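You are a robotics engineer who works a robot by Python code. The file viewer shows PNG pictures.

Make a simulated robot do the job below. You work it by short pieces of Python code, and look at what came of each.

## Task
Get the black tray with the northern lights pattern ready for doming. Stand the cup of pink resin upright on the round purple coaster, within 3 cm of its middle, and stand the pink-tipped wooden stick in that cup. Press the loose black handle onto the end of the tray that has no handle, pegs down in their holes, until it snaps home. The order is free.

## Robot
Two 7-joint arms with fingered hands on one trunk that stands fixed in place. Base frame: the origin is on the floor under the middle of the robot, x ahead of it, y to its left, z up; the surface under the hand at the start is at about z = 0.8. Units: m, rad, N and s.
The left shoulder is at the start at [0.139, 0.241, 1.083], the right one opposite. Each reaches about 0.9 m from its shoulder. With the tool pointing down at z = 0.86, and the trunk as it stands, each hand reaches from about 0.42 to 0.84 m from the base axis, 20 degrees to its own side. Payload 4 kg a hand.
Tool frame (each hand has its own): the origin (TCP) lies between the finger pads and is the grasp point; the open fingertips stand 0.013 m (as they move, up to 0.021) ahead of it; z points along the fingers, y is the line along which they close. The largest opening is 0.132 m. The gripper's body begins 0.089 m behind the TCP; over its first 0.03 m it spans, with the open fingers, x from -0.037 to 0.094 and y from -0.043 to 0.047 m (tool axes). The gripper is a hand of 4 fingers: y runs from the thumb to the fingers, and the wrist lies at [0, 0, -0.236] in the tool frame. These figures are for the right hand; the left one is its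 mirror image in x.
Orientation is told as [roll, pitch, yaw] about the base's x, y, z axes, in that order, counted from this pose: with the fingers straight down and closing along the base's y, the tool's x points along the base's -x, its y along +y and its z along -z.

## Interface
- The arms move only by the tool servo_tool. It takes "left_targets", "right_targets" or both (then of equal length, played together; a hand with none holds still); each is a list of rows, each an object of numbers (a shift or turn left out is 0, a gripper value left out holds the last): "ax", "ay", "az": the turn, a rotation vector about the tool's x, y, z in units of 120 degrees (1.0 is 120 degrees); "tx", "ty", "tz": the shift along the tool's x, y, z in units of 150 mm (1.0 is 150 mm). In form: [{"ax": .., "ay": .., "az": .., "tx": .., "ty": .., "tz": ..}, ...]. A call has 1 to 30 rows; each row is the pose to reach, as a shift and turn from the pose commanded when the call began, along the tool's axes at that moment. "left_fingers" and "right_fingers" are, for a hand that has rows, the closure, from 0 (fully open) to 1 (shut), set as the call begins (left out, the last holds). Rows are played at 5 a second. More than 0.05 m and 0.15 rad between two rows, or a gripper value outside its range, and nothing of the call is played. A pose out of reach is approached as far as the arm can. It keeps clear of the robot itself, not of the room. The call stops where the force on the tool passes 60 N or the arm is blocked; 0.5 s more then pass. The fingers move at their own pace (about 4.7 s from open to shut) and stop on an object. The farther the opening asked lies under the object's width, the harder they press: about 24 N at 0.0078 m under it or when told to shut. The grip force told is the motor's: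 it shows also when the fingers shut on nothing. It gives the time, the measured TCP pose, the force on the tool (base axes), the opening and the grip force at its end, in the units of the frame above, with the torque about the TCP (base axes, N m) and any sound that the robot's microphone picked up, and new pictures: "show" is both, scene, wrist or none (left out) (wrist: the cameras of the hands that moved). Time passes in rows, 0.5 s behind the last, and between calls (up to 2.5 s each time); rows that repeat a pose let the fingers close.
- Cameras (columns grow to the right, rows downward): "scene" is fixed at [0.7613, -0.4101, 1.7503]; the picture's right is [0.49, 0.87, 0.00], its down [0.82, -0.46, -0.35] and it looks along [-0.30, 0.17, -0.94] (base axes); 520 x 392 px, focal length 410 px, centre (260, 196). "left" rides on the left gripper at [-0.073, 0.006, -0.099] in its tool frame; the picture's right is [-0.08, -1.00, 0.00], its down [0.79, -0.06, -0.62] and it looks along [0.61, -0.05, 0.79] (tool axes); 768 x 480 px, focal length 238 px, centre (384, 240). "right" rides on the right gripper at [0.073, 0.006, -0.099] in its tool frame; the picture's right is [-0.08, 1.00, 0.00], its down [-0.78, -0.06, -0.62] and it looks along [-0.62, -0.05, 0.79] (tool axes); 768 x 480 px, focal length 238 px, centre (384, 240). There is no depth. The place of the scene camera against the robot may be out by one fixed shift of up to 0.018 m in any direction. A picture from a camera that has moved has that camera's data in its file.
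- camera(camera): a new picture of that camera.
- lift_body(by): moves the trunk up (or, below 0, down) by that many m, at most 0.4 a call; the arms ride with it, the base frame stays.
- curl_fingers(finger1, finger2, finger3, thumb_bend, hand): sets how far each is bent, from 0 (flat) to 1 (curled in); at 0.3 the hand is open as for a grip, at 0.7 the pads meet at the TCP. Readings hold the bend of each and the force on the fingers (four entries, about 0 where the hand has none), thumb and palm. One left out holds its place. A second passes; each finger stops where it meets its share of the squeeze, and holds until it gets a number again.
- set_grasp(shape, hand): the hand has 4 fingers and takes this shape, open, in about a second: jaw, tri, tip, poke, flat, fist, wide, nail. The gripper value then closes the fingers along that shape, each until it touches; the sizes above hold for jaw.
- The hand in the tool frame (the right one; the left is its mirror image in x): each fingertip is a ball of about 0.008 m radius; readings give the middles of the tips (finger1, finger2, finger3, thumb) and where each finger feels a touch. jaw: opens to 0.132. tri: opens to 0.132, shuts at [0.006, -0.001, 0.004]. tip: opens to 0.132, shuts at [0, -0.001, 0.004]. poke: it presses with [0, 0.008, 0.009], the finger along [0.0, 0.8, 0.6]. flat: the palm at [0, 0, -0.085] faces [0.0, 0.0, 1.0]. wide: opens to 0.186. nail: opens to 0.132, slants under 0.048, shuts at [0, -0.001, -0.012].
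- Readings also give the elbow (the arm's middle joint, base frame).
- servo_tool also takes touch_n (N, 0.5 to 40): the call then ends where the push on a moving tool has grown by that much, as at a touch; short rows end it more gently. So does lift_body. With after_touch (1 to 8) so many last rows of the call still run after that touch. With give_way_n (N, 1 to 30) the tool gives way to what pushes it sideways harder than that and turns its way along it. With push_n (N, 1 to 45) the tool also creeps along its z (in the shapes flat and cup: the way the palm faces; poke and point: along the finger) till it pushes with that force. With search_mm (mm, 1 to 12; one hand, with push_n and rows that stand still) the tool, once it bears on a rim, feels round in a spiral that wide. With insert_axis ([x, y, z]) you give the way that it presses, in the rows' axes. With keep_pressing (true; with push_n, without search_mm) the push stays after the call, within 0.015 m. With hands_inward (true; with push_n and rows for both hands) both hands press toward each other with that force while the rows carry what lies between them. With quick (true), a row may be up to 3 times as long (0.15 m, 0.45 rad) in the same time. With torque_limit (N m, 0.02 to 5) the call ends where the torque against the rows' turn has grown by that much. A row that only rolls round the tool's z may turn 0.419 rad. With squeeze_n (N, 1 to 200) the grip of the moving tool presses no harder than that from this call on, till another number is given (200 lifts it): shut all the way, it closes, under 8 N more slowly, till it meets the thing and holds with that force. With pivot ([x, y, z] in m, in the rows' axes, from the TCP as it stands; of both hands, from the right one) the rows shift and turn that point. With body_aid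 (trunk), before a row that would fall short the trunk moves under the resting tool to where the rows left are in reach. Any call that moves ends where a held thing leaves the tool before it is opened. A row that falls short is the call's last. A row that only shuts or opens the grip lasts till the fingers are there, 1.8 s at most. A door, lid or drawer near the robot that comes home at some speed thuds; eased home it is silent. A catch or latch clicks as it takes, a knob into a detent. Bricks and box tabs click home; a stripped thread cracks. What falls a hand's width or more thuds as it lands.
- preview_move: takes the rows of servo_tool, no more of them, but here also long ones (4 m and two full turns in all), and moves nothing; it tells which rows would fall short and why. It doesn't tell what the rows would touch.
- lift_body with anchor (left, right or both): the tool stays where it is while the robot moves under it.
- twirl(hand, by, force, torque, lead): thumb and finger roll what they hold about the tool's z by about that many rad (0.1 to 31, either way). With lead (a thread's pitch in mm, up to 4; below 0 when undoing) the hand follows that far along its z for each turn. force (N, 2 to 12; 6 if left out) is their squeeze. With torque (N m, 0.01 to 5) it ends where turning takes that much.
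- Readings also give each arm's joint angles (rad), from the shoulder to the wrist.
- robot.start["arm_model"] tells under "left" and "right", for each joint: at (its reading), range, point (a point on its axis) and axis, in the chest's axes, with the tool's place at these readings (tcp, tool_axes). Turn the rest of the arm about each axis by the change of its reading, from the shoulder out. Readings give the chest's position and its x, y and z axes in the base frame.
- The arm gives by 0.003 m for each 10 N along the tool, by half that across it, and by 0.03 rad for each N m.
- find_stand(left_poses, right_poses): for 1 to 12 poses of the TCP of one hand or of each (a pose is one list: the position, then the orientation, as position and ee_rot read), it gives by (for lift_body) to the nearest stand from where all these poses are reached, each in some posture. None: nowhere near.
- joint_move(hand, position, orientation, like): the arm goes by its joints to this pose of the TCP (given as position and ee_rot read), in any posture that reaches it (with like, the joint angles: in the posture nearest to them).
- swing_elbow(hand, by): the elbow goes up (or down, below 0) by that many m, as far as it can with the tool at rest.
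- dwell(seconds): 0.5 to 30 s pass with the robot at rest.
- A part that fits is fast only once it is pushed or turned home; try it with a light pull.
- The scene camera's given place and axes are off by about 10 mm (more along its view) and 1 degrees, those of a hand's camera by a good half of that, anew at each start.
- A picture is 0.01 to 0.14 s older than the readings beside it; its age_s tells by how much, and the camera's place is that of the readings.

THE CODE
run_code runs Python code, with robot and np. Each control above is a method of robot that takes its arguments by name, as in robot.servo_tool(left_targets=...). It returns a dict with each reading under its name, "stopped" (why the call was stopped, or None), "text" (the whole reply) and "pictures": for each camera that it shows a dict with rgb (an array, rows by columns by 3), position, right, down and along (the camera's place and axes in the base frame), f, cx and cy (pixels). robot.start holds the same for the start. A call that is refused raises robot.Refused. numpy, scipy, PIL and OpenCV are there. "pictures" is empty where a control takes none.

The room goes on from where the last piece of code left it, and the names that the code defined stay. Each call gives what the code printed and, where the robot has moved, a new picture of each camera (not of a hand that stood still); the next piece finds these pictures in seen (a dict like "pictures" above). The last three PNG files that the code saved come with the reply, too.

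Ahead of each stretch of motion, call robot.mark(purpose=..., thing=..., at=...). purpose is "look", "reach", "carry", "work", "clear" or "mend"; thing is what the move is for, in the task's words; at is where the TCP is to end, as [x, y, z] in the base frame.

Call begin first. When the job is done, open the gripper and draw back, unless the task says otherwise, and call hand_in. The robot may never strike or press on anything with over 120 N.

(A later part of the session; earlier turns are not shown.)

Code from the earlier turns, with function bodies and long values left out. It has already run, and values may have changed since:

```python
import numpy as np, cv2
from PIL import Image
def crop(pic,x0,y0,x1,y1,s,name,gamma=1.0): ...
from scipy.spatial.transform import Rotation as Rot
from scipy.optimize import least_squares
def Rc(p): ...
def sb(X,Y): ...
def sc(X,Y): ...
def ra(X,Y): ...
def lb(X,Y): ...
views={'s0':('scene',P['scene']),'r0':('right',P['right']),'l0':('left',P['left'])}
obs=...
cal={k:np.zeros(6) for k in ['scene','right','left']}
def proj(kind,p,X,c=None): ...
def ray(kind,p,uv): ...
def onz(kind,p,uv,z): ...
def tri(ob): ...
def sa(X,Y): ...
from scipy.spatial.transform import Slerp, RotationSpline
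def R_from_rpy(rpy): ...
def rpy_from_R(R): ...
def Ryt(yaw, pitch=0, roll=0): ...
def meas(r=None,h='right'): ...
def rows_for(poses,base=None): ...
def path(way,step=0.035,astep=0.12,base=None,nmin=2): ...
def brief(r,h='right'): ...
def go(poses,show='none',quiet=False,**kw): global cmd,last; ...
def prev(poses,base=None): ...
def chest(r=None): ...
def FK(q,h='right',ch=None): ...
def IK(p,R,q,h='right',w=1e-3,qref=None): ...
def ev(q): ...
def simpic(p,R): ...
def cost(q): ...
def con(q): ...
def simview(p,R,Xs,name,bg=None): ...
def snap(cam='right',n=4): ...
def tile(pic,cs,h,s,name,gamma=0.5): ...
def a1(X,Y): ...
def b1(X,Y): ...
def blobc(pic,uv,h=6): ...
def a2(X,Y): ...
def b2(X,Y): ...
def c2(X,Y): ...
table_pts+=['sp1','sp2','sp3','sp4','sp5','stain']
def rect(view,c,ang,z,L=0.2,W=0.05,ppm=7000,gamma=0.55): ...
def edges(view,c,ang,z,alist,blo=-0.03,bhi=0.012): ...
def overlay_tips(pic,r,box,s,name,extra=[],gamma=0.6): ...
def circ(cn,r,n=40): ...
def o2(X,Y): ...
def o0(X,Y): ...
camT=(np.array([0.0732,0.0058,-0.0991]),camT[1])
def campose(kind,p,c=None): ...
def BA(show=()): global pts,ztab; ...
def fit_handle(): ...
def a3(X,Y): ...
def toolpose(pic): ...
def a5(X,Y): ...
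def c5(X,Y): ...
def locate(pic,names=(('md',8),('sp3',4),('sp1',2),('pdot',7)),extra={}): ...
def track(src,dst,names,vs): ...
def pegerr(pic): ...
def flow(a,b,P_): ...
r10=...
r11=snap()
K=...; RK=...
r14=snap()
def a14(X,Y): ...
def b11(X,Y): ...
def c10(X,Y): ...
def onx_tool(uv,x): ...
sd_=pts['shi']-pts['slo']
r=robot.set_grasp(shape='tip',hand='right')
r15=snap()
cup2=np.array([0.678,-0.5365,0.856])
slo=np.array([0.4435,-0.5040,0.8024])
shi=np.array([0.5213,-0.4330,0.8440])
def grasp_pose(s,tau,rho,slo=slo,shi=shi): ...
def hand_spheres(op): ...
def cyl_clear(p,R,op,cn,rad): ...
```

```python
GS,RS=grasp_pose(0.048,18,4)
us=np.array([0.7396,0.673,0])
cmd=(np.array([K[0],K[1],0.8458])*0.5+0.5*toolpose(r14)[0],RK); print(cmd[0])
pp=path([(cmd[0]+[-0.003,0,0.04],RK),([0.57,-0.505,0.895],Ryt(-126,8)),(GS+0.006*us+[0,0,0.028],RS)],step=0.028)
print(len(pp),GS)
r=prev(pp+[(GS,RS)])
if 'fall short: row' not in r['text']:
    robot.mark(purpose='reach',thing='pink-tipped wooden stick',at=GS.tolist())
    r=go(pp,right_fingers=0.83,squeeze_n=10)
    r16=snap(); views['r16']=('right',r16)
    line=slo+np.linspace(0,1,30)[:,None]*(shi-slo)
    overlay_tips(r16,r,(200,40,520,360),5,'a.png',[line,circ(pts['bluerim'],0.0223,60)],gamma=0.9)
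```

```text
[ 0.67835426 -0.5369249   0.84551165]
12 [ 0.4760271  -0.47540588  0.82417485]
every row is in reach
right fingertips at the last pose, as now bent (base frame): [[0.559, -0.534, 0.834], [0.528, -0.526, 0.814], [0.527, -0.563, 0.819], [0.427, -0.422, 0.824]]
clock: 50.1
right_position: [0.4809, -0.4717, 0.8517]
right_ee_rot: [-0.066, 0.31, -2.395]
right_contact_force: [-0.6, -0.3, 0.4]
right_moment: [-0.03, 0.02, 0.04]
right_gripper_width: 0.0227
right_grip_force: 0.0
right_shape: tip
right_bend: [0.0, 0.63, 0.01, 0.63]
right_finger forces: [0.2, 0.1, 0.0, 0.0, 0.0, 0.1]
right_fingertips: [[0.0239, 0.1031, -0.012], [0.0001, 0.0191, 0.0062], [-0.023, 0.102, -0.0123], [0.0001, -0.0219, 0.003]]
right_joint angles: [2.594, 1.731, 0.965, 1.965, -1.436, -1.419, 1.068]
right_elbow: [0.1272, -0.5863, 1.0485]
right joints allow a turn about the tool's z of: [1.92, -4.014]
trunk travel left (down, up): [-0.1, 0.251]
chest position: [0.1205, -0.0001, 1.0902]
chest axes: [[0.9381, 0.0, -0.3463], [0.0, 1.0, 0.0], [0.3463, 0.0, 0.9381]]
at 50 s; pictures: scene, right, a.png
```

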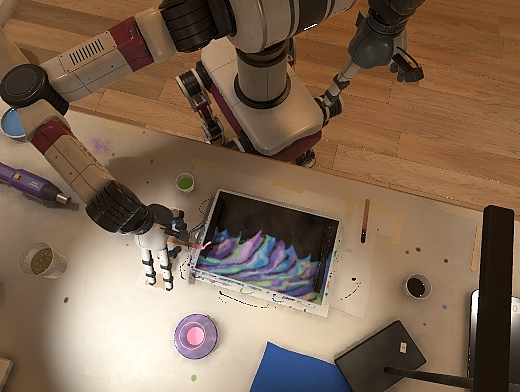

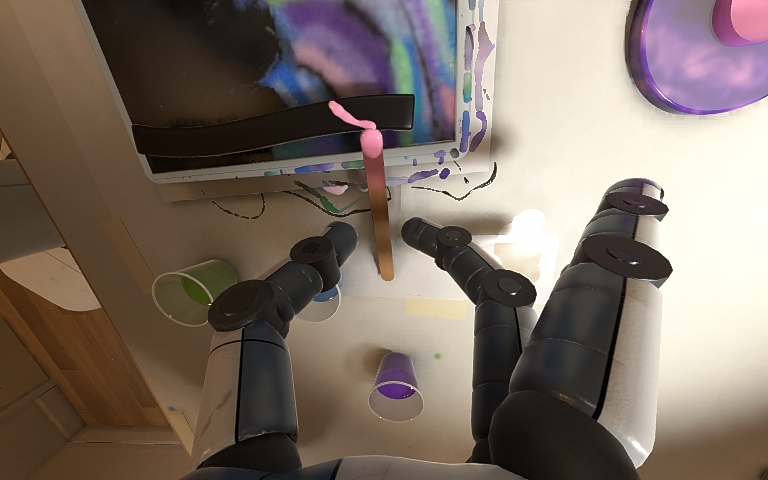

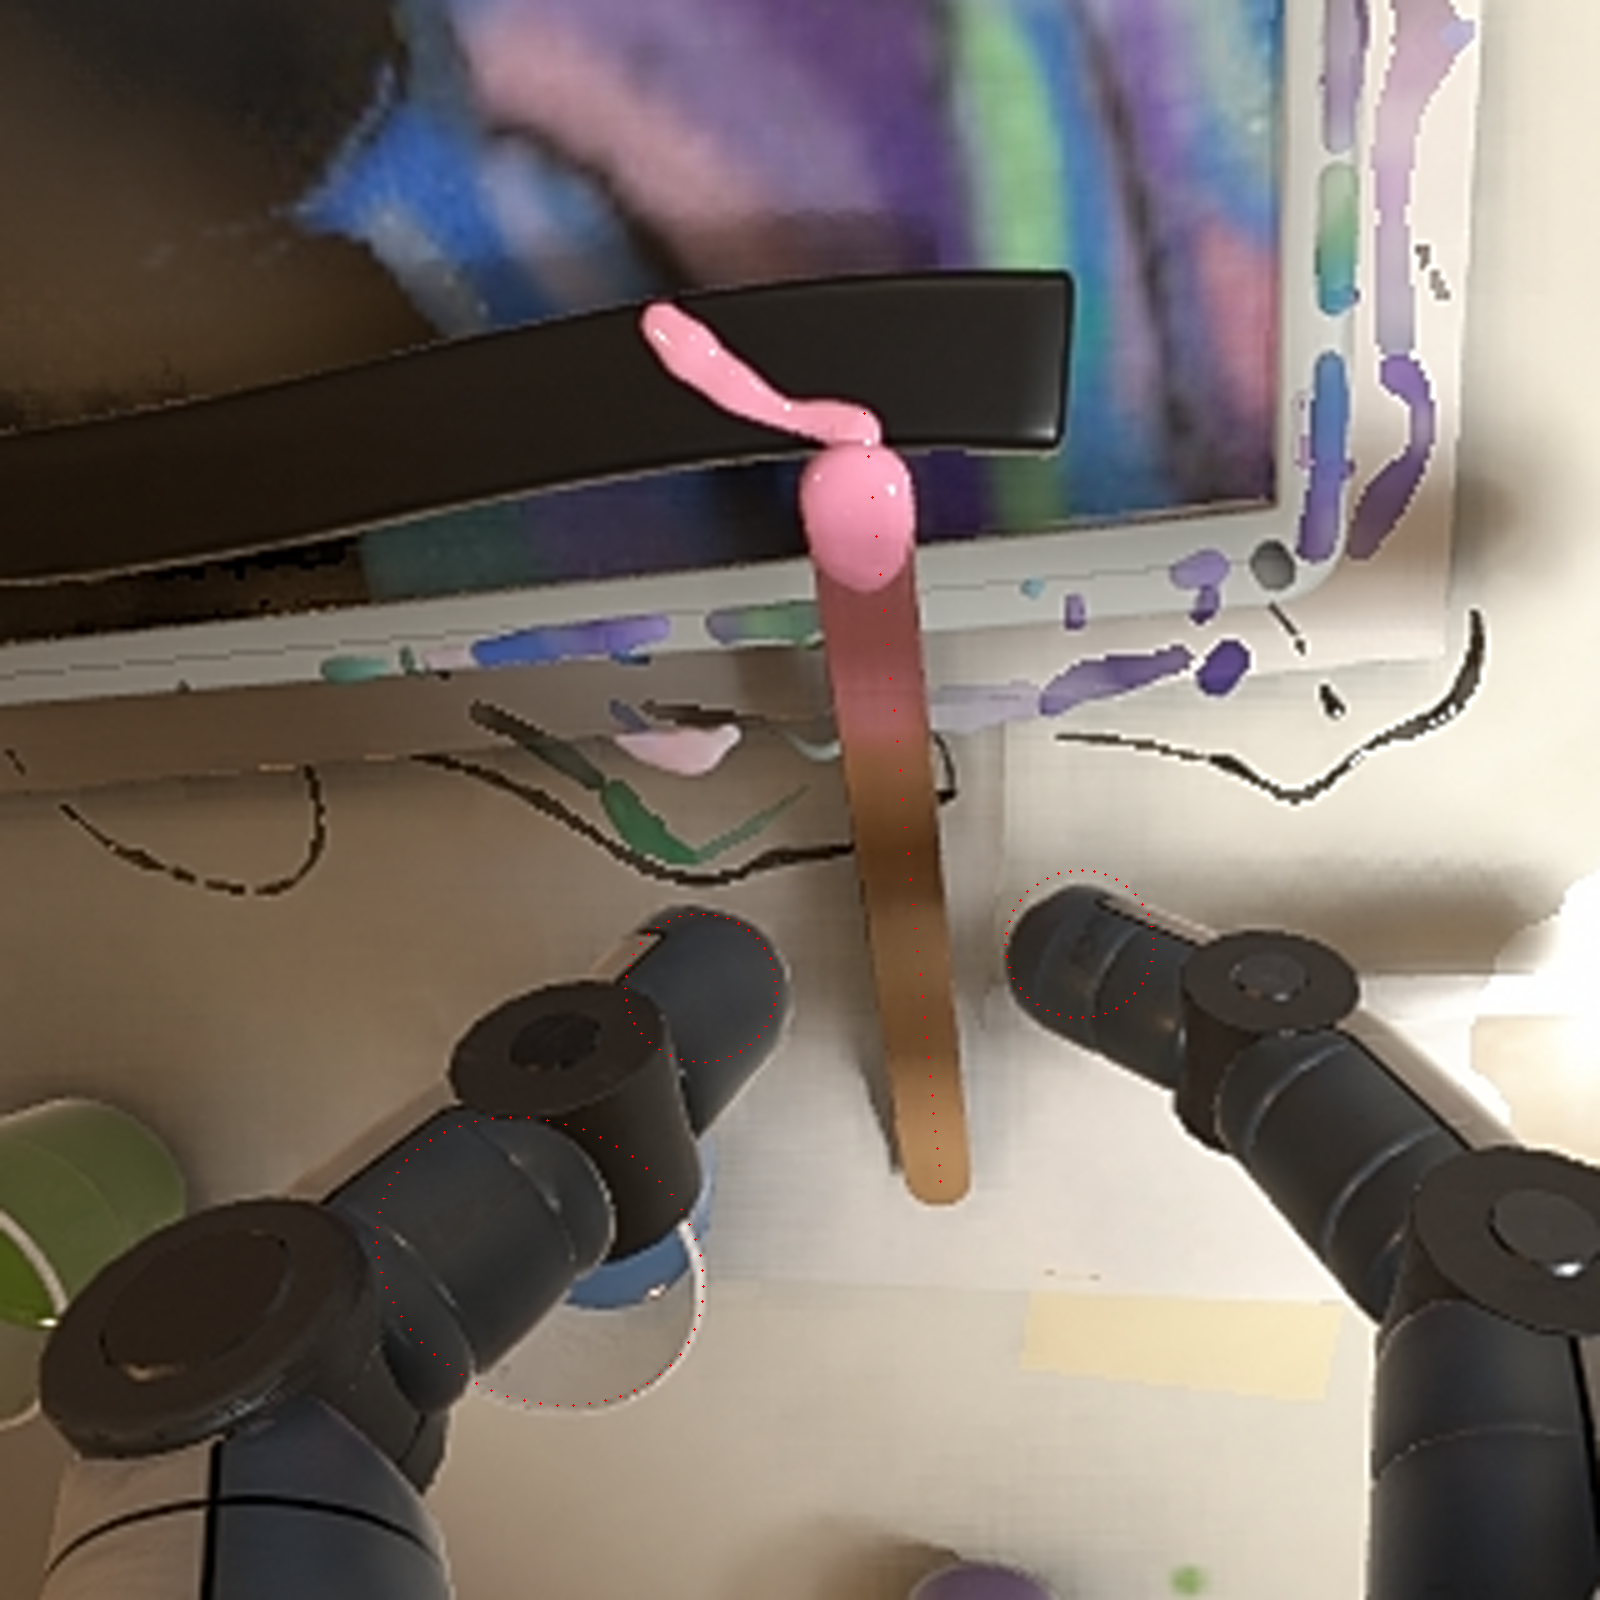

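```python
def a16(X,Y): return (200+X/5,40+Y/5)
obs['slo']['r16']=a16(941,1203)
obs['shi']={'r11':b11(971,462),'r10':c10(957,362),'r16':a16(855,441)}
obs['drip2']={'r11':b11(955,312),'r10':c10(942,200),'r16':a16(648,308)}
obs['drip']['r1']=b1(335,1060); obs['drip']['r2']=c2(105,914)
obs['gdot']['r16']=a16(1188,1581)
obs['tape']['r16']=a16(1030,1292)
obs['bdrop']={'r16':a16(1331,701),'r14':a14(1059,649)}; table_pts.append('bdrop')
obs['tray_fr2']={'r16':a16(1277,503),'r14':a14(798,503),'r11':b11(1165,385)}
obs['tray_fr2'].pop('r11')
obs['hend2']={'r16':a16(1060,446),'r11':b11(1072,518),'r10':c10(1047,422),'r14':a14(140,484)}
obs['ddot2'].pop('r10');obs['ddot2'].pop('r11')
obs['purprim']['r16']=(396.5,401.5)
BA(['slo','shi','drip','drip2','stick_lo','stick_hi','tray_fr','tray_fr2','hend2'])
R16=views['r16']
# line fit from the stick's mid-line in several views
mid={'r16':[a16(867,600),a16(883,750),a16(905,900),a16(921,1050),a16(933,1160)],
     'r14':[a14(100,601),a14(300,719),a14(500,841)],
     'r11':[b11(400,404),b11(600,424),b11(800,444)],
     'r10':[c10(400,371),c10(600,363),c10(800,355)]}
A0=np.array([0.4435,-0.504,0.8024]); vs=np.array([-us[1],us[0],0])
def lf(x):
    a=A0+x[0]*vs+[0,0,x[1]]; b=A0+0.1*us+x[2]*vs+[0,0,x[3]]; dd=(b-a)/np.linalg.norm(b-a); out=[]
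    for v,L in mid.items():
        for uv in L:
            o,d_=ray(*views[v],uv); n=np.cross(dd,d_); out.append((o-a)@n/np.linalg.norm(n))
    return np.array(out)*1e3
s=least_squares(lf,[0,0,0,0.04],x_scale=1e-3); x=s.x; print(x,s.fun.round(2))
a_=A0+x[0]*vs+[0,0,x[1]]; b_=A0+0.1*us+x[2]*vs+[0,0,x[3]]; dd=(b_-a_)/np.linalg.norm(b_-a_)
def online(V,uv):
    o,d_=ray(*V,uv); t=np.linalg.lstsq(np.c_[dd,-d_],o-a_,rcond=None)[0]; return a_+t[0]*dd
slo2,shi2=online(R16,a16(941,1203)),online(R16,a16(855,441)); print(slo2,shi2,np.linalg.norm(shi2-slo2),np.degrees(np.arcsin(dd[2])),online(views['r14'],a14(672,921)))
```

```text
r0 [ 0.      0.0002 -0.0002 -0.001   0.0005 -0.0006]
r1 [-0.0002  0.      0.     -0.0004  0.     -0.0011]
r2 [-0.0003 -0.0004 -0.      0.0003  0.      0.0001]
r3 [ 0.0003  0.0001 -0.0001 -0.0003 -0.0007  0.0017]
r5 [-0.0001  0.0002  0.0002  0.0002 -0.0003  0.0007]
r10 [ 0.0002  0.      0.0001 -0.0001  0.0003 -0.0004]
r14 [-0.     -0.0001  0.0003  0.0004 -0.0003 -0.0003]
r11 [-0.0004 -0.0003  0.0001  0.0015 -0.0004  0.001 ]
r16 [ 0.     -0.0003 -0.0006  0.0002  0.0006 -0.0006]
scene [-0.0012  0.0059 -0.0131 -0.0028 -0.0067  0.0089] [0.0034 0.0051 0.0015 0.0052 0.0034 0.0014]
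right [ 0.0001 -0.0026 -0.0013  0.0072  0.0104  0.005 ] [0.0004 0.0003 0.0007 0.0011 0.0011 0.0011]
left [-0.0003  0.0068 -0.0013  0.0097  0.0048  0.0085] [0.0016 0.0024 0.002  0.0042 0.003  0.0034]
ztab 0.8014252938914688 0.0007438272706622445 radii [0.00817776 0.00883533] [ 0.2  0.4  0.1 -0.4  0.1  0.2 -0.  -0.7 -0.2 -0.4 -0.4  0.1 -0.4 -0.1  0.4 -0.5  0.2  0.5  0.1  0.2  0.4 -0.2  0.3 -0.1 -0.  -0.2  0.3]
stick_lo [ 0.4438 -0.5029  0.8009] [0.0006 0.0007 0.0011] {'s0': [0.3, -0.2], 'r0': [-0.1, -0.3], 'l0': [0.2, -0.1]}
stick_hi [ 0.5221 -0.4323  0.8449] [0.0004 0.0006 0.0007] {'s0': [-0.2, 1.6], 'r0': [-0.0, 0.1], 'l0': [-0.1, -1.2], 'r1': [-0.1, 0.1], 'r2': [-0.2, -0.4]}
tray_fr [ 0.5433 -0.4715  0.8165] [0.0005 0.0007 0.0008] {'s0': [0.0, 0.3], 'r0': [-0.1, 0.6], 'r2': [-0.1, -0.1], 'r5': [-0.0, -0.2]}
purprim [ 0.3785 -0.5693  0.8365] [0.0006 0.0006 0.0009] {'s0': [-0.4, 0.3], 'r0': [-0.0, 1.0], 'l0': [-0.5, -0.0], 'r10': [-0.4, 0.1], 'r16': [0.0, -0.1]}
hend [ 0.5358 -0.4431  0.8419] [0.0004 0.0007 0.0008] {'s0': [-0.2, -0.8], 'r0': [0.1, 1.2], 'l0': [0.3, 0.1], 'r1': [-0.3, -0.3], 'r2': [0.4, -0.0]}
drip [ 0.5128 -0.411   0.8431] [0.0004 0.0007 0.0008] {'s0': [-0.1, -0.7], 'r0': [0.4, -0.6], 'l0': [0.0, 0.4], 'r1': [0.1, 0.1], 'r2': [0.2, 0.3]}
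paper [ 0.8303 -0.1981  0.8017] [0.001  0.0006 0.0009] {'s0': [0.4, 1.3], 'r1': [0.1, -0.4], 'r2': [-0.5, 0.0]}
slo [ 0.439  -0.5077  0.7989] [0.0005 0.0005 0.0008] {'r14': [-0.4, 0.0], 'r11': [0.4, -1.0], 'r10': [0.0, -0.1], 'r16': [0.5, 0.5]}
shi [ 0.5192 -0.4329  0.8439] [0.0004 0.0004 0.0008] {'r11': [-0.4, 0.4], 'r10': [-0.3, -0.6], 'r16': [0.2, -0.2]}
drip2 [ 0.5153 -0.4099  0.8418] [0.0004 0.0004 0.0007] {'r11': [0.2, -0.1], 'r10': [0.4, 0.1], 'r16': [-0.1, 0.2]}
tray_fr2 [ 0.5448 -0.471   0.8167] [0.0004 0.0004 0.0008] {'r16': [-0.2, -0.2], 'r14': [0.1, 0.3]}
hend2 [ 0.5315 -0.448   0.8413] [0.0004 0.0004 0.0007] {'r16': [-0.4, -0.7], 'r11': [-0.2, 0.2], 'r10': [-0.2, -0.0], 'r14': [0.2, 0.3]}
[0.00082806 0.00074942 0.00238947 0.03960974] [ 0.04  0.24 -0.27 -0.06  0.09 -0.1  -0.16  0.1  -0.12 -0.13 -0.15  0.12  0.09  0.06]
[ 0.44012456 -0.50603355  0.80164735] [ 0.51857459 -0.43237639  0.84346093] 0.1154476470491265 21.234534949841475 [ 0.4381867  -0.50785301  0.80061448]
at 50 s; pictures: none, as the robot has not moved
```

```python
GS,RS=grasp_pose(0.0505,16,4,slo2,shi2)
print(GS,np.round(cyl_clear(GS,RS,0.0227,pts['bluerim'],0.0225),4))
pt16,Rt16=toolpose(r16); print('cam-derived',pt16,'cmd',cmd[0],np.degrees(Rot.from_matrix(Rt16@cmd[1].T).as_rotvec()))
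cmd=(0.5*(cmd[0]+pt16),cmd[1])
robot.mark(purpose='reach',thing='pink-tipped wooden stick',at=GS.tolist())
pp=path([(GS+0.002*us+[0,0,0.012],RS),(GS,RS)],step=0.010)
r=go(pp)
r17=snap(); views['r17']=('right',r17); r17['delta']=np.zeros(6)
line=slo2+np.linspace(0,1,30)[:,None]*(shi2-slo2)
overlay_tips(r17,r,(220,30,520,380),4,'a.png',[line,circ(pts['bluerim'],0.0223,60)],gamma=0.8)
pt17,Rt17=toolpose(r17); print('stick point in tool',Rt17.T@(slo2+0.0505*dd-pt17),meas()[1].T@(slo2+0.0505*dd-meas()[0]))
```

```text
[ 0.47411926 -0.47521917  0.82412486] [0.0052 0.0085]
cam-derived [ 0.48072421 -0.47191322  0.85320071] cmd [ 0.4804647  -0.47136788  0.85217485] [-0.32956986  0.057741    0.02272539]
clock: 51.4
right_position: [0.4751, -0.474, 0.8246]
right_ee_rot: [-0.067, 0.279, -2.382]
right_contact_force: [0.6, 0.4, 0.3]
right_moment: [0.0, -0.04, 0.01]
right_gripper_width: 0.0226
right_grip_force: 0.1
right_shape: tip
right_bend: [0.0, 0.63, 0.01, 0.63]
right_finger forces: [0.0, 0.1, 0.0, 0.1, 0.1, 0.1]
right_fingertips: [[0.0239, 0.1031, -0.012], [0.0001, 0.0191, 0.0062], [-0.023, 0.102, -0.0123], [0.0001, -0.0219, 0.003]]
right_joint angles: [2.557, 1.733, 0.92, 1.963, -1.475, -1.372, 1.045]
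right_elbow: [0.1215, -0.5823, 1.0489]
right joints allow a turn about the tool's z of: [1.92, -4.014]
trunk travel left (down, up): [-0.1, 0.251]
chest position: [0.1204, -0.0001, 1.0902]
chest axes: [[0.9382, 0.0, -0.3461], [0.0, 1.0, 0.0], [0.3461, 0.0, 0.9382]]
stick point in tool [-0.00008997 -0.00058909  0.00386739] [-0.00162027 -0.00029399  0.0044152 ]
at 51 s; pictures: scene, right, a.png
```

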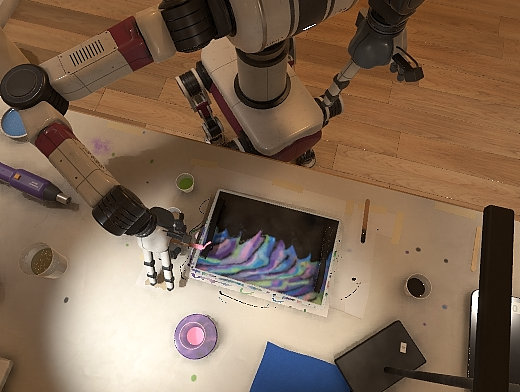

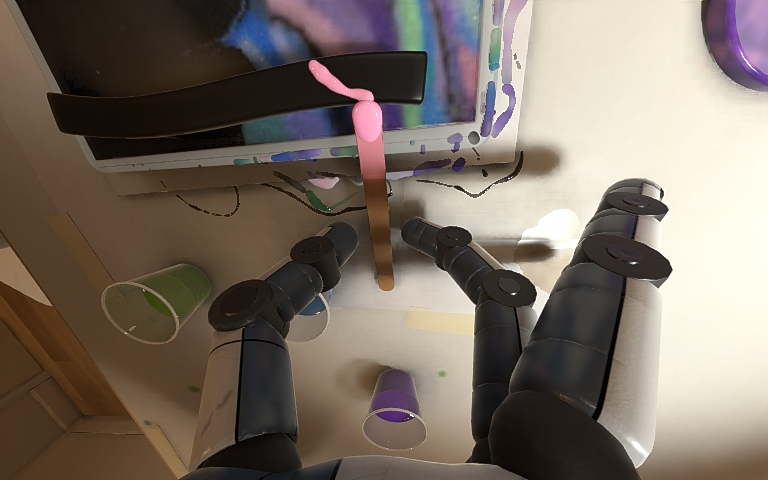

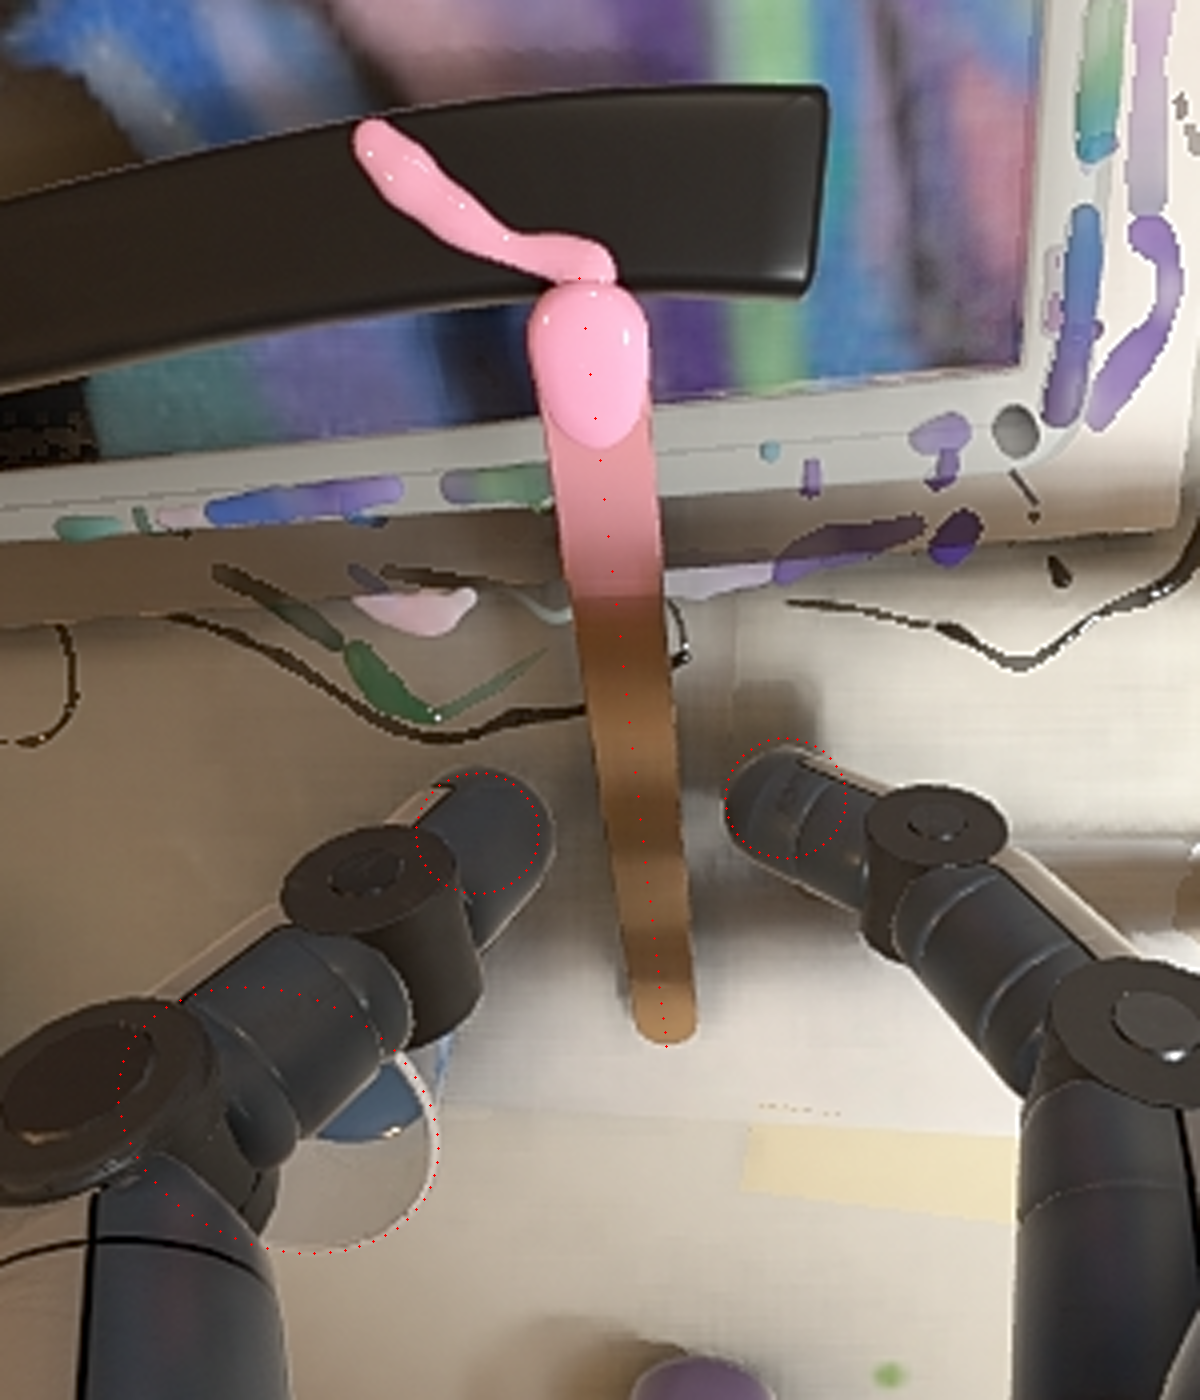

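```python
r=go([(GS,RS)]*7,right_fingers=1.0,squeeze_n=6)
r18=snap(); r18['delta']=np.zeros(6)
overlay_tips(r18,r,(270,60,490,320),5,'a.png',[line],gamma=0.8)
```

```text
clock: 53.9
right_position: [0.475, -0.4739, 0.8248]
right_ee_rot: [-0.067, 0.279, -2.382]
right_contact_force: [0.4, -0.4, 0.0]
right_mean force: [0.11, 0.0, 0.1]
right_moment: [0.0, 0.01, -0.01]
right_gripper_width: 0.0
right_grip_force: 2.9
right_shape: tip
right_bend: [0.14, 0.71, 0.13, 0.7]
right_finger forces: [0.0, 0.0, 0.1, 0.1, 0.0, 0.0]
right_fingertips: [[0.0229, 0.0915, -0.0042], [0.0001, 0.0056, 0.0044], [-0.023, 0.0909, -0.0034], [-0.0001, -0.0093, 0.0035]]
right_joint angles: [2.557, 1.733, 0.92, 1.963, -1.475, -1.372, 1.045]
right_elbow: [0.1215, -0.5823, 1.0489]
right joints allow a turn about the tool's z of: [1.92, -4.014]
trunk travel left (down, up): [-0.1, 0.251]
chest position: [0.1204, -0.0001, 1.0902]
chest axes: [[0.9382, 0.0, -0.3461], [0.0, 1.0, 0.0], [0.3461, 0.0, 0.9382]]
at 54 s; pictures: scene, right, a.png
```

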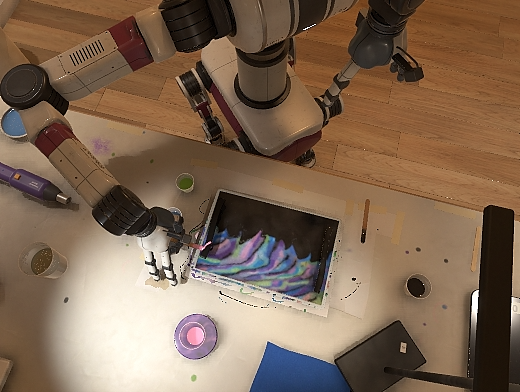

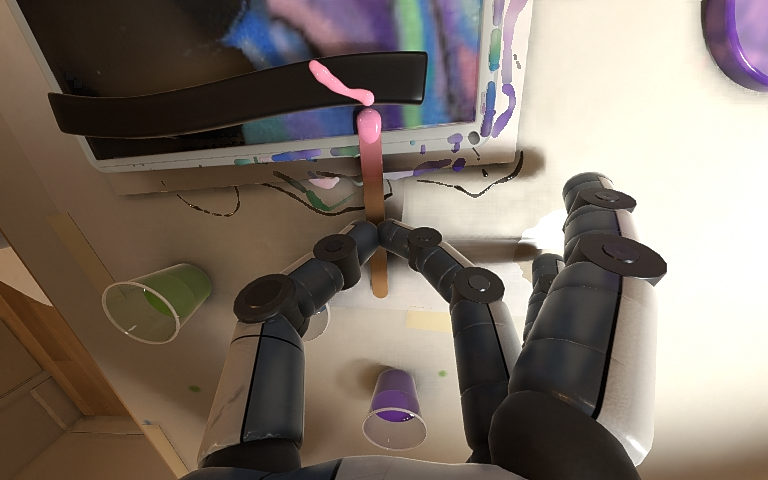

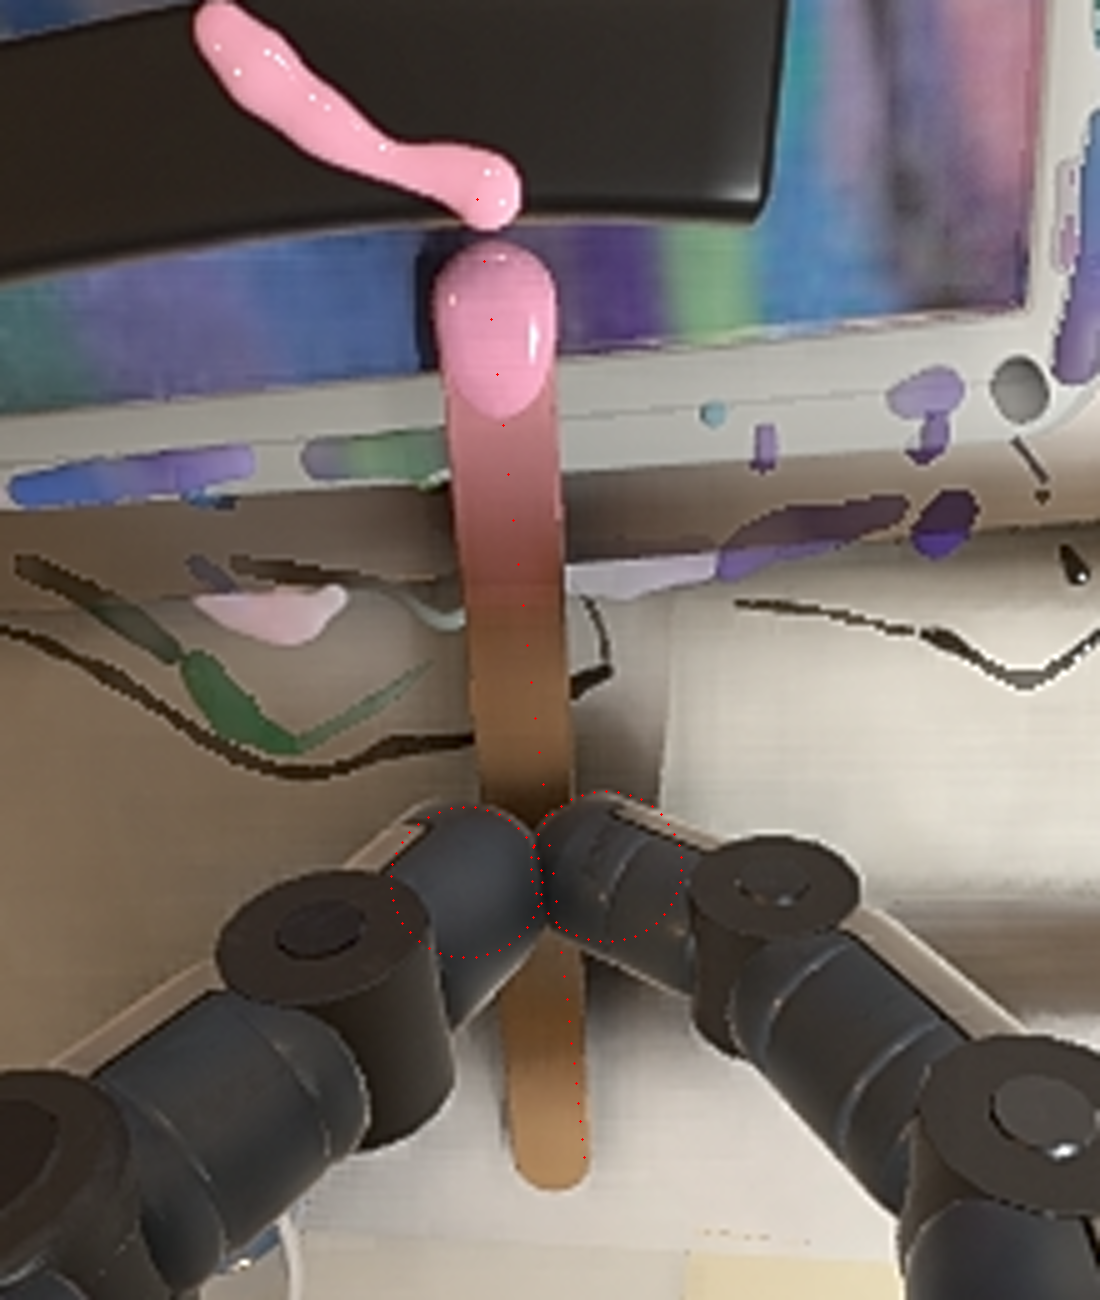

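```python
def a17(X,Y): return (220+X/4,30+Y/4)
obs['gdot']['r17']=a17(889,1375); obs['tape']['r17']=a17(752,1123); obs['bdrop']['r17']=a17(1060,572); obs['tray_fr2']['r17']=a17(1021,365)
obs['hend2']['r17']=a17(807,294); obs['shi']['r17']=a17(586,282); obs['drip2']['r17']=a17(360,125); obs['slo']['r17']=a17(667,1045)
obs['cy']={'r16':a16(1033,588),'r17':a17(770,451),'r14':a14(473,469)}
obs['gy']={'r16':a16(1274,565),'r17':a17(1016,431),'r14':a14(808,555)}
obs['vv']={'r16':a16(1296,798),'r17':a17(1021,664),'r14':a14(1035,708)}; table_pts.append('vv')
BA(['cy','gy','vv','bdrop','tray_fr2','shi','slo'])
r18['delta']=r17['delta']; r18['position']=r17['position']; r18['_R']=r17['_R']; R18=('right',r18)
def a18(X,Y): return (270+X/5,60+Y/5)
lo3=onz(*R18,a18(552,1190),ztab+0.0015)
for z in (0.817,0.819,0.821): h_=onz(*R18,a18(497,240),z); print(z,h_,np.linalg.norm(h_-lo3))
print('lo',lo3,'mould crease',onz(*R18,a18(505,418),0.8165),'mould outer',onz(*R18,a18(505,478),0.8145),'plate edge',onz(*R18,a18(510,572),0.806))
l1=snap('left'); L1=('left',l1)
hi3=onz(*R18,a18(497,240),0.819)
im=cv2.resize(l1['rgb'][80:170,630:720].astype(np.uint8),None,fx=12,fy=12,interpolation=cv2.INTER_CUBIC)
for u in (proj(*L1,lo3+np.linspace(0,1,12)[:,None]*(hi3-lo3))-[630,80])*12: cv2.circle(im,(int(u[0]),int(u[1])),2,(255,0,0),-1)
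Image.fromarray(im).save('a.png')
def widths(pic,rows):
    im=np.asarray(pic['rgb'],float); out=[]
    for y in rows:
        f=im[y,350:402]; g=np.linalg.norm(np.diff(f,axis=0),axis=1); out.append((y,np.round(g).astype(int).tolist()))
    return out
Image.fromarray(np.hstack([cv2.resize(x['rgb'][90:305,345:405].astype(np.uint8),None,fx=7,fy=7,interpolation=cv2.INTER_CUBIC) for x in (r17,r18)])).save('b.png')
```

```text
r0 [ 0.      0.0002 -0.0001 -0.0011  0.0004 -0.0006]
r1 [-0.0002  0.      0.0001 -0.0004 -0.     -0.0011]
r2 [-0.0003 -0.0005 -0.      0.0003 -0.      0.    ]
r3 [ 0.0004  0.     -0.0001 -0.0002 -0.0007  0.0016]
r5 [-0.0001  0.0002  0.0002  0.0002 -0.0003  0.0007]
r10 [ 0.0002 -0.      0.0001  0.0001  0.0003 -0.0004]
r14 [-0.0001 -0.0001  0.0004  0.0006 -0.0004 -0.0003]
r11 [-0.0004 -0.0003  0.0002  0.0018 -0.0004  0.001 ]
r16 [ 0.     -0.0004 -0.0004  0.0004  0.0006 -0.0009]
r17 [ 0.      0.0002 -0.0008 -0.0007  0.0001  0.0002]
scene [-0.002   0.006  -0.0132 -0.0027 -0.0058  0.0088] [0.0034 0.0051 0.0015 0.0052 0.0033 0.0013]
right [ 0.     -0.0026 -0.0013  0.0075  0.0107  0.0051] [0.0004 0.0003 0.0007 0.0011 0.0011 0.0011]
left [-0.0002  0.0071 -0.0012  0.0103  0.0047  0.0081] [0.0016 0.0024 0.002  0.0042 0.003  0.0034]
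ztab 0.8012219196412536 0.0007381293996188915 radii [0.00819299 0.0088266 ] [ 0.2  0.4  0.1 -0.5  0.1  0.2 -0.  -0.7 -0.2 -0.4 -0.4  0.1 -0.4 -0.1  0.5 -0.5  0.1  0.5  0.1  0.2  0.4 -0.2  0.3 -0.1 -0.1 -0.2  0.3]
stick_hi [ 0.522  -0.4323  0.8448] [0.0004 0.0006 0.0007] {'s0': [-0.2, 1.6], 'r0': [-0.0, 0.1], 'l0': [-0.1, -1.2], 'r1': [-0.1, 0.1], 'r2': [-0.2, -0.4]}
hend [ 0.5357 -0.4431  0.8417] [0.0004 0.0007 0.0008] {'s0': [-0.2, -0.8], 'r0': [0.1, 1.2], 'l0': [0.3, 0.1], 'r1': [-0.3, -0.3], 'r2': [0.4, -0.0]}
paper [ 0.8305 -0.1981  0.8015] [0.001  0.0006 0.0008] {'s0': [0.4, 1.3], 'r1': [0.1, -0.4], 'r2': [-0.4, -0.0]}
slo [ 0.4387 -0.5076  0.7987] [0.0005 0.0004 0.0008] {'r14': [-0.6, -0.0], 'r11': [0.2, -1.1], 'r10': [-0.1, -0.2], 'r16': [0.2, 0.7], 'r17': [0.6, -0.1]}
shi [ 0.519  -0.4328  0.8438] [0.0003 0.0004 0.0008] {'r11': [-0.6, 0.4], 'r10': [-0.4, -0.6], 'r16': [0.0, 0.1], 'r17': [0.1, -0.3]}
bdrop [ 0.5345 -0.4963  0.8014] [0.0004 0.0004 0.0008] {'r16': [0.3, 0.1], 'r14': [-0.1, -1.0], 'r17': [-0.0, 0.2]}
tray_fr2 [ 0.5448 -0.4708  0.8166] [0.0004 0.0004 0.0007] {'r16': [-0.2, -0.2], 'r14': [0.0, 0.1], 'r17': [0.1, 0.1]}
hend2 [ 0.5312 -0.4481  0.8411] [0.0004 0.0003 0.0007] {'r16': [-0.5, 0.1], 'r11': [-0.4, 0.2], 'r10': [-0.4, 0.0], 'r14': [0.3, 0.5], 'r17': [-0.0, -1.0]}
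cy [ 0.5199 -0.4554  0.8165] [0.0004 0.0003 0.0008] {'r16': [0.1, -0.2], 'r17': [0.1, 0.3], 'r14': [-0.1, -0.2]}
gy [ 0.5398 -0.4754  0.8168] [0.0004 0.0004 0.0008] {'r16': [-0.2, -0.2], 'r17': [-0.1, -0.1], 'r14': [0.2, 0.5]}
vv [ 0.5226 -0.502   0.801 ] [0.0004 0.0004 0.0008] {'r16': [0.3, -0.4], 'r17': [-0.1, 0.3], 'r14': [-0.1, 0.1]}
0.817 [ 0.51809146 -0.43037031  0.817     ] 0.1145027824655091
0.819 [ 0.51806364 -0.4307255   0.819     ] 0.11451453265400592
0.821 [ 0.51803582 -0.4310807   0.821     ] 0.11456231081441808
lo [ 0.43345656 -0.50615921  0.80272192] mould crease [ 0.50683827 -0.44037396  0.8165    ] mould outer [ 0.50238067 -0.44367617  0.8145    ] plate edge [ 0.49425042 -0.44963861  0.806     ]
at 54 s; pictures: a.png, b.png
```

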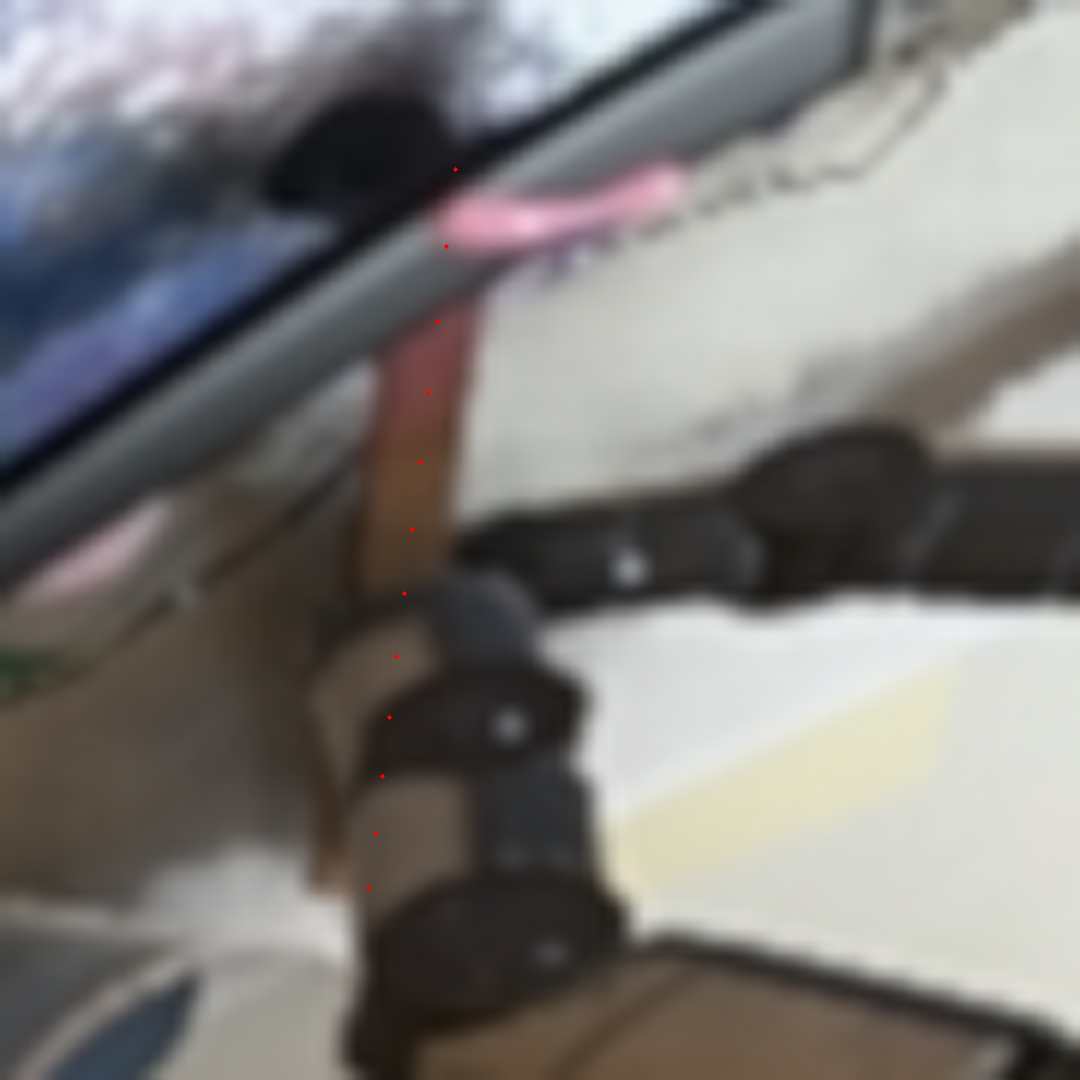

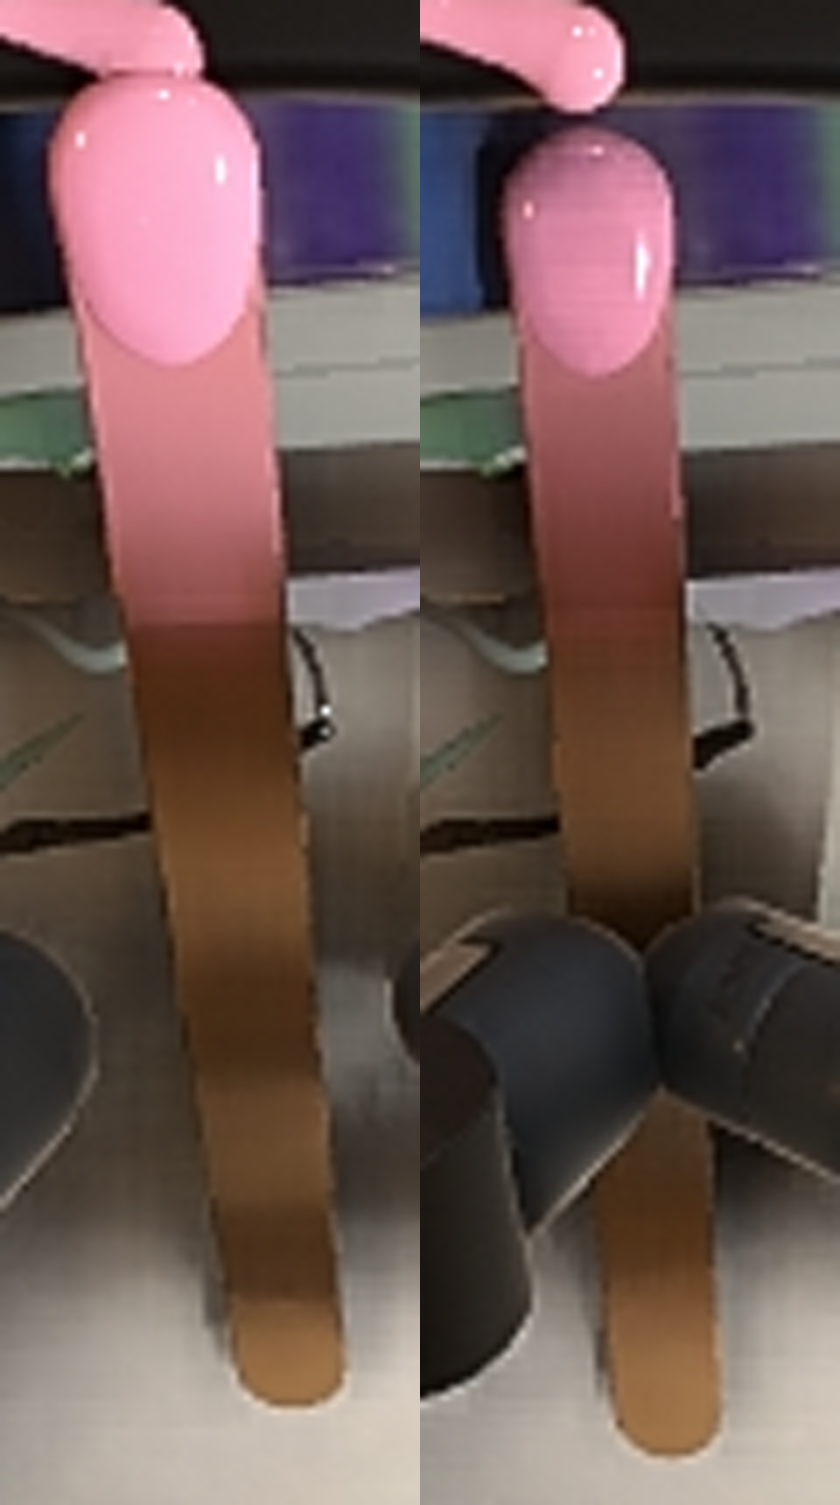

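```python
lo3=onz(*R18,a18(552,1190),ztab+0.0015); lo3[2]=ztab+0.001; hi3=onz(*R18,a18(497,240),0.8203)
d3=(hi3-lo3)/np.linalg.norm(hi3-lo3); print(lo3,hi3,np.degrees(np.arctan2(d3[1],d3[0])))
for uv in [(345+(625-420)/7,90+770/7),(345+(658-420)/7,90+1250/7)]:
    o,d_=ray(*R18,uv); n=np.cross(d3,d_); print('off line',(o-lo3)@n/np.linalg.norm(n))
for s in (0.05,0.052,0.054,0.056):
    for tau in (0,4,8,12):
        p,R=grasp_pose(s,tau,-2,lo3,hi3); print(s,tau,np.round(cyl_clear(p,R,0.020,pts['bluerim'],0.0225),4),p.round(4))
print('now',toolpose(r18)[0],cmd[0],np.degrees(Rot.from_matrix(toolpose(r18)[1].T@cmd[1]).as_rotvec()))
```

```text
[ 0.43345656 -0.50615921  0.80222192] [ 0.51804556 -0.43095638  0.8203    ] 41.63831345812552
off line 0.00025872304369153567
off line -0.00014600320847886556
0.05 0 [ 0.0034 -0.0007] [ 0.4706 -0.4736  0.8145]
0.05 4 [ 0.0014 -0.0007] [ 0.4704 -0.4738  0.8145]
0.05 8 [-0.0006 -0.0007] [ 0.4701 -0.474   0.8145]
0.05 12 [-0.0027 -0.0007] [ 0.4699 -0.4742  0.8144]
0.052 0 [ 0.0053 -0.0004] [ 0.4721 -0.4723  0.8148]
0.052 4 [ 0.0033 -0.0004] [ 0.4718 -0.4725  0.8148]
0.052 8 [ 0.0012 -0.0004] [ 0.4716 -0.4727  0.8148]
0.052 12 [-0.0009 -0.0004] [ 0.4714 -0.4729  0.8147]
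0.054 0 [ 0.0072 -0.0001] [ 0.4735 -0.471   0.8152]
0.054 4 [ 0.0052 -0.0001] [ 0.4733 -0.4712  0.8151]
0.054 8 [ 0.0031 -0.0001] [ 0.4731 -0.4714  0.8151]
0.054 12 [ 0.001  -0.0001] [ 0.4729 -0.4716  0.8151]
0.056 0 [0.0091 0.0002] [ 0.475  -0.4697  0.8155]
0.056 4 [0.007  0.0002] [ 0.4748 -0.4699  0.8155]
0.056 8 [0.0049 0.0002] [ 0.4746 -0.4701  0.8154]
0.056 12 [0.0028 0.0002] [ 0.4743 -0.4703  0.8154]
now [ 0.47441704 -0.4751264   0.82442285] [ 0.47411926 -0.47521917  0.82412486] [ 0.25867132  0.08969311 -0.0212408 ]
at 54 s; pictures: none, as the robot has not moved
```

```python
GS,RS=grasp_pose(0.054,5,-2,lo3,hi3)
cmd=(0.5*(cmd[0]+toolpose(r18)[0]),cmd[1])
robot.mark(purpose='mend',thing='pink-tipped wooden stick',at=GS.tolist())
sl=Slerp([0,1],Rot.from_matrix([cmd[1],RS])); pa=cmd[0].copy()
pp=[(np.r_[(pa+(GS-pa)*t)[:2],z],sl(t).as_matrix()) for t,z in [(0.1,0.8255),(0.3,0.8265),(0.55,0.8265),(0.8,0.8255),(0.95,0.8225),(1,0.819),(1,0.8165),(1,GS[2])]]
r=go(pp,right_fingers=0.85)
r19=snap(); views['r19']=('right',r19); r19['delta']=np.zeros(6)
line=lo3+np.linspace(0,1,30)[:,None]*(hi3-lo3)
overlay_tips(r19,r,(220,30,520,380),4,'a.png',[line,circ(pts['bluerim'],0.0223,60),np.array([pts[n] for n in ('cy','gy','vv','bdrop','tape','tray_fr2','hend2')])],gamma=0.8)
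pt19,Rt19=toolpose(r19); print('stick point in tool',Rt19.T@(lo3+0.054*d3-pt19),meas()[1].T@(lo3+0.054*d3-meas()[0]))
```

```text
clock: 55.7
right_position: [0.4741, -0.4703, 0.8151]
right_ee_rot: [0.037, 0.091, -2.411]
right_contact_force: [-0.5, 0.2, 0.5]
right_moment: [0.03, 0.01, -0.02]
right_gripper_width: 0.0211
right_grip_force: 0.0
right_shape: tip
right_bend: [0.01, 0.64, 0.0, 0.64]
right_finger forces: [0.0, 0.0, 0.1, 0.1, 1.1, 0.0]
right_fingertips: [[0.0231, 0.1024, -0.0112], [-0.0001, 0.0185, 0.0053], [-0.023, 0.1024, -0.012], [0.0005, -0.0194, 0.0029]]
right_touch: [-, -, -, [-0.0061, -0.0221, 0.0141]]
right_joint angles: [2.519, 1.63, 0.902, 2.054, -1.644, -1.421, 1.279]
right_elbow: [0.1506, -0.5833, 1.0699]
right joints allow a turn about the tool's z of: [1.571, -4.189]
trunk travel left (down, up): [-0.1, 0.251]
chest position: [0.1204, -0.0001, 1.0902]
chest axes: [[0.9382, 0.0, -0.3461], [0.0, 1.0, 0.0], [0.3461, 0.0, 0.9382]]
stick point in tool [-0.00013094 -0.00077258  0.00443207] [-0.00126861 -0.00036599  0.00425278]
at 56 s; pictures: scene, right, a.png
```

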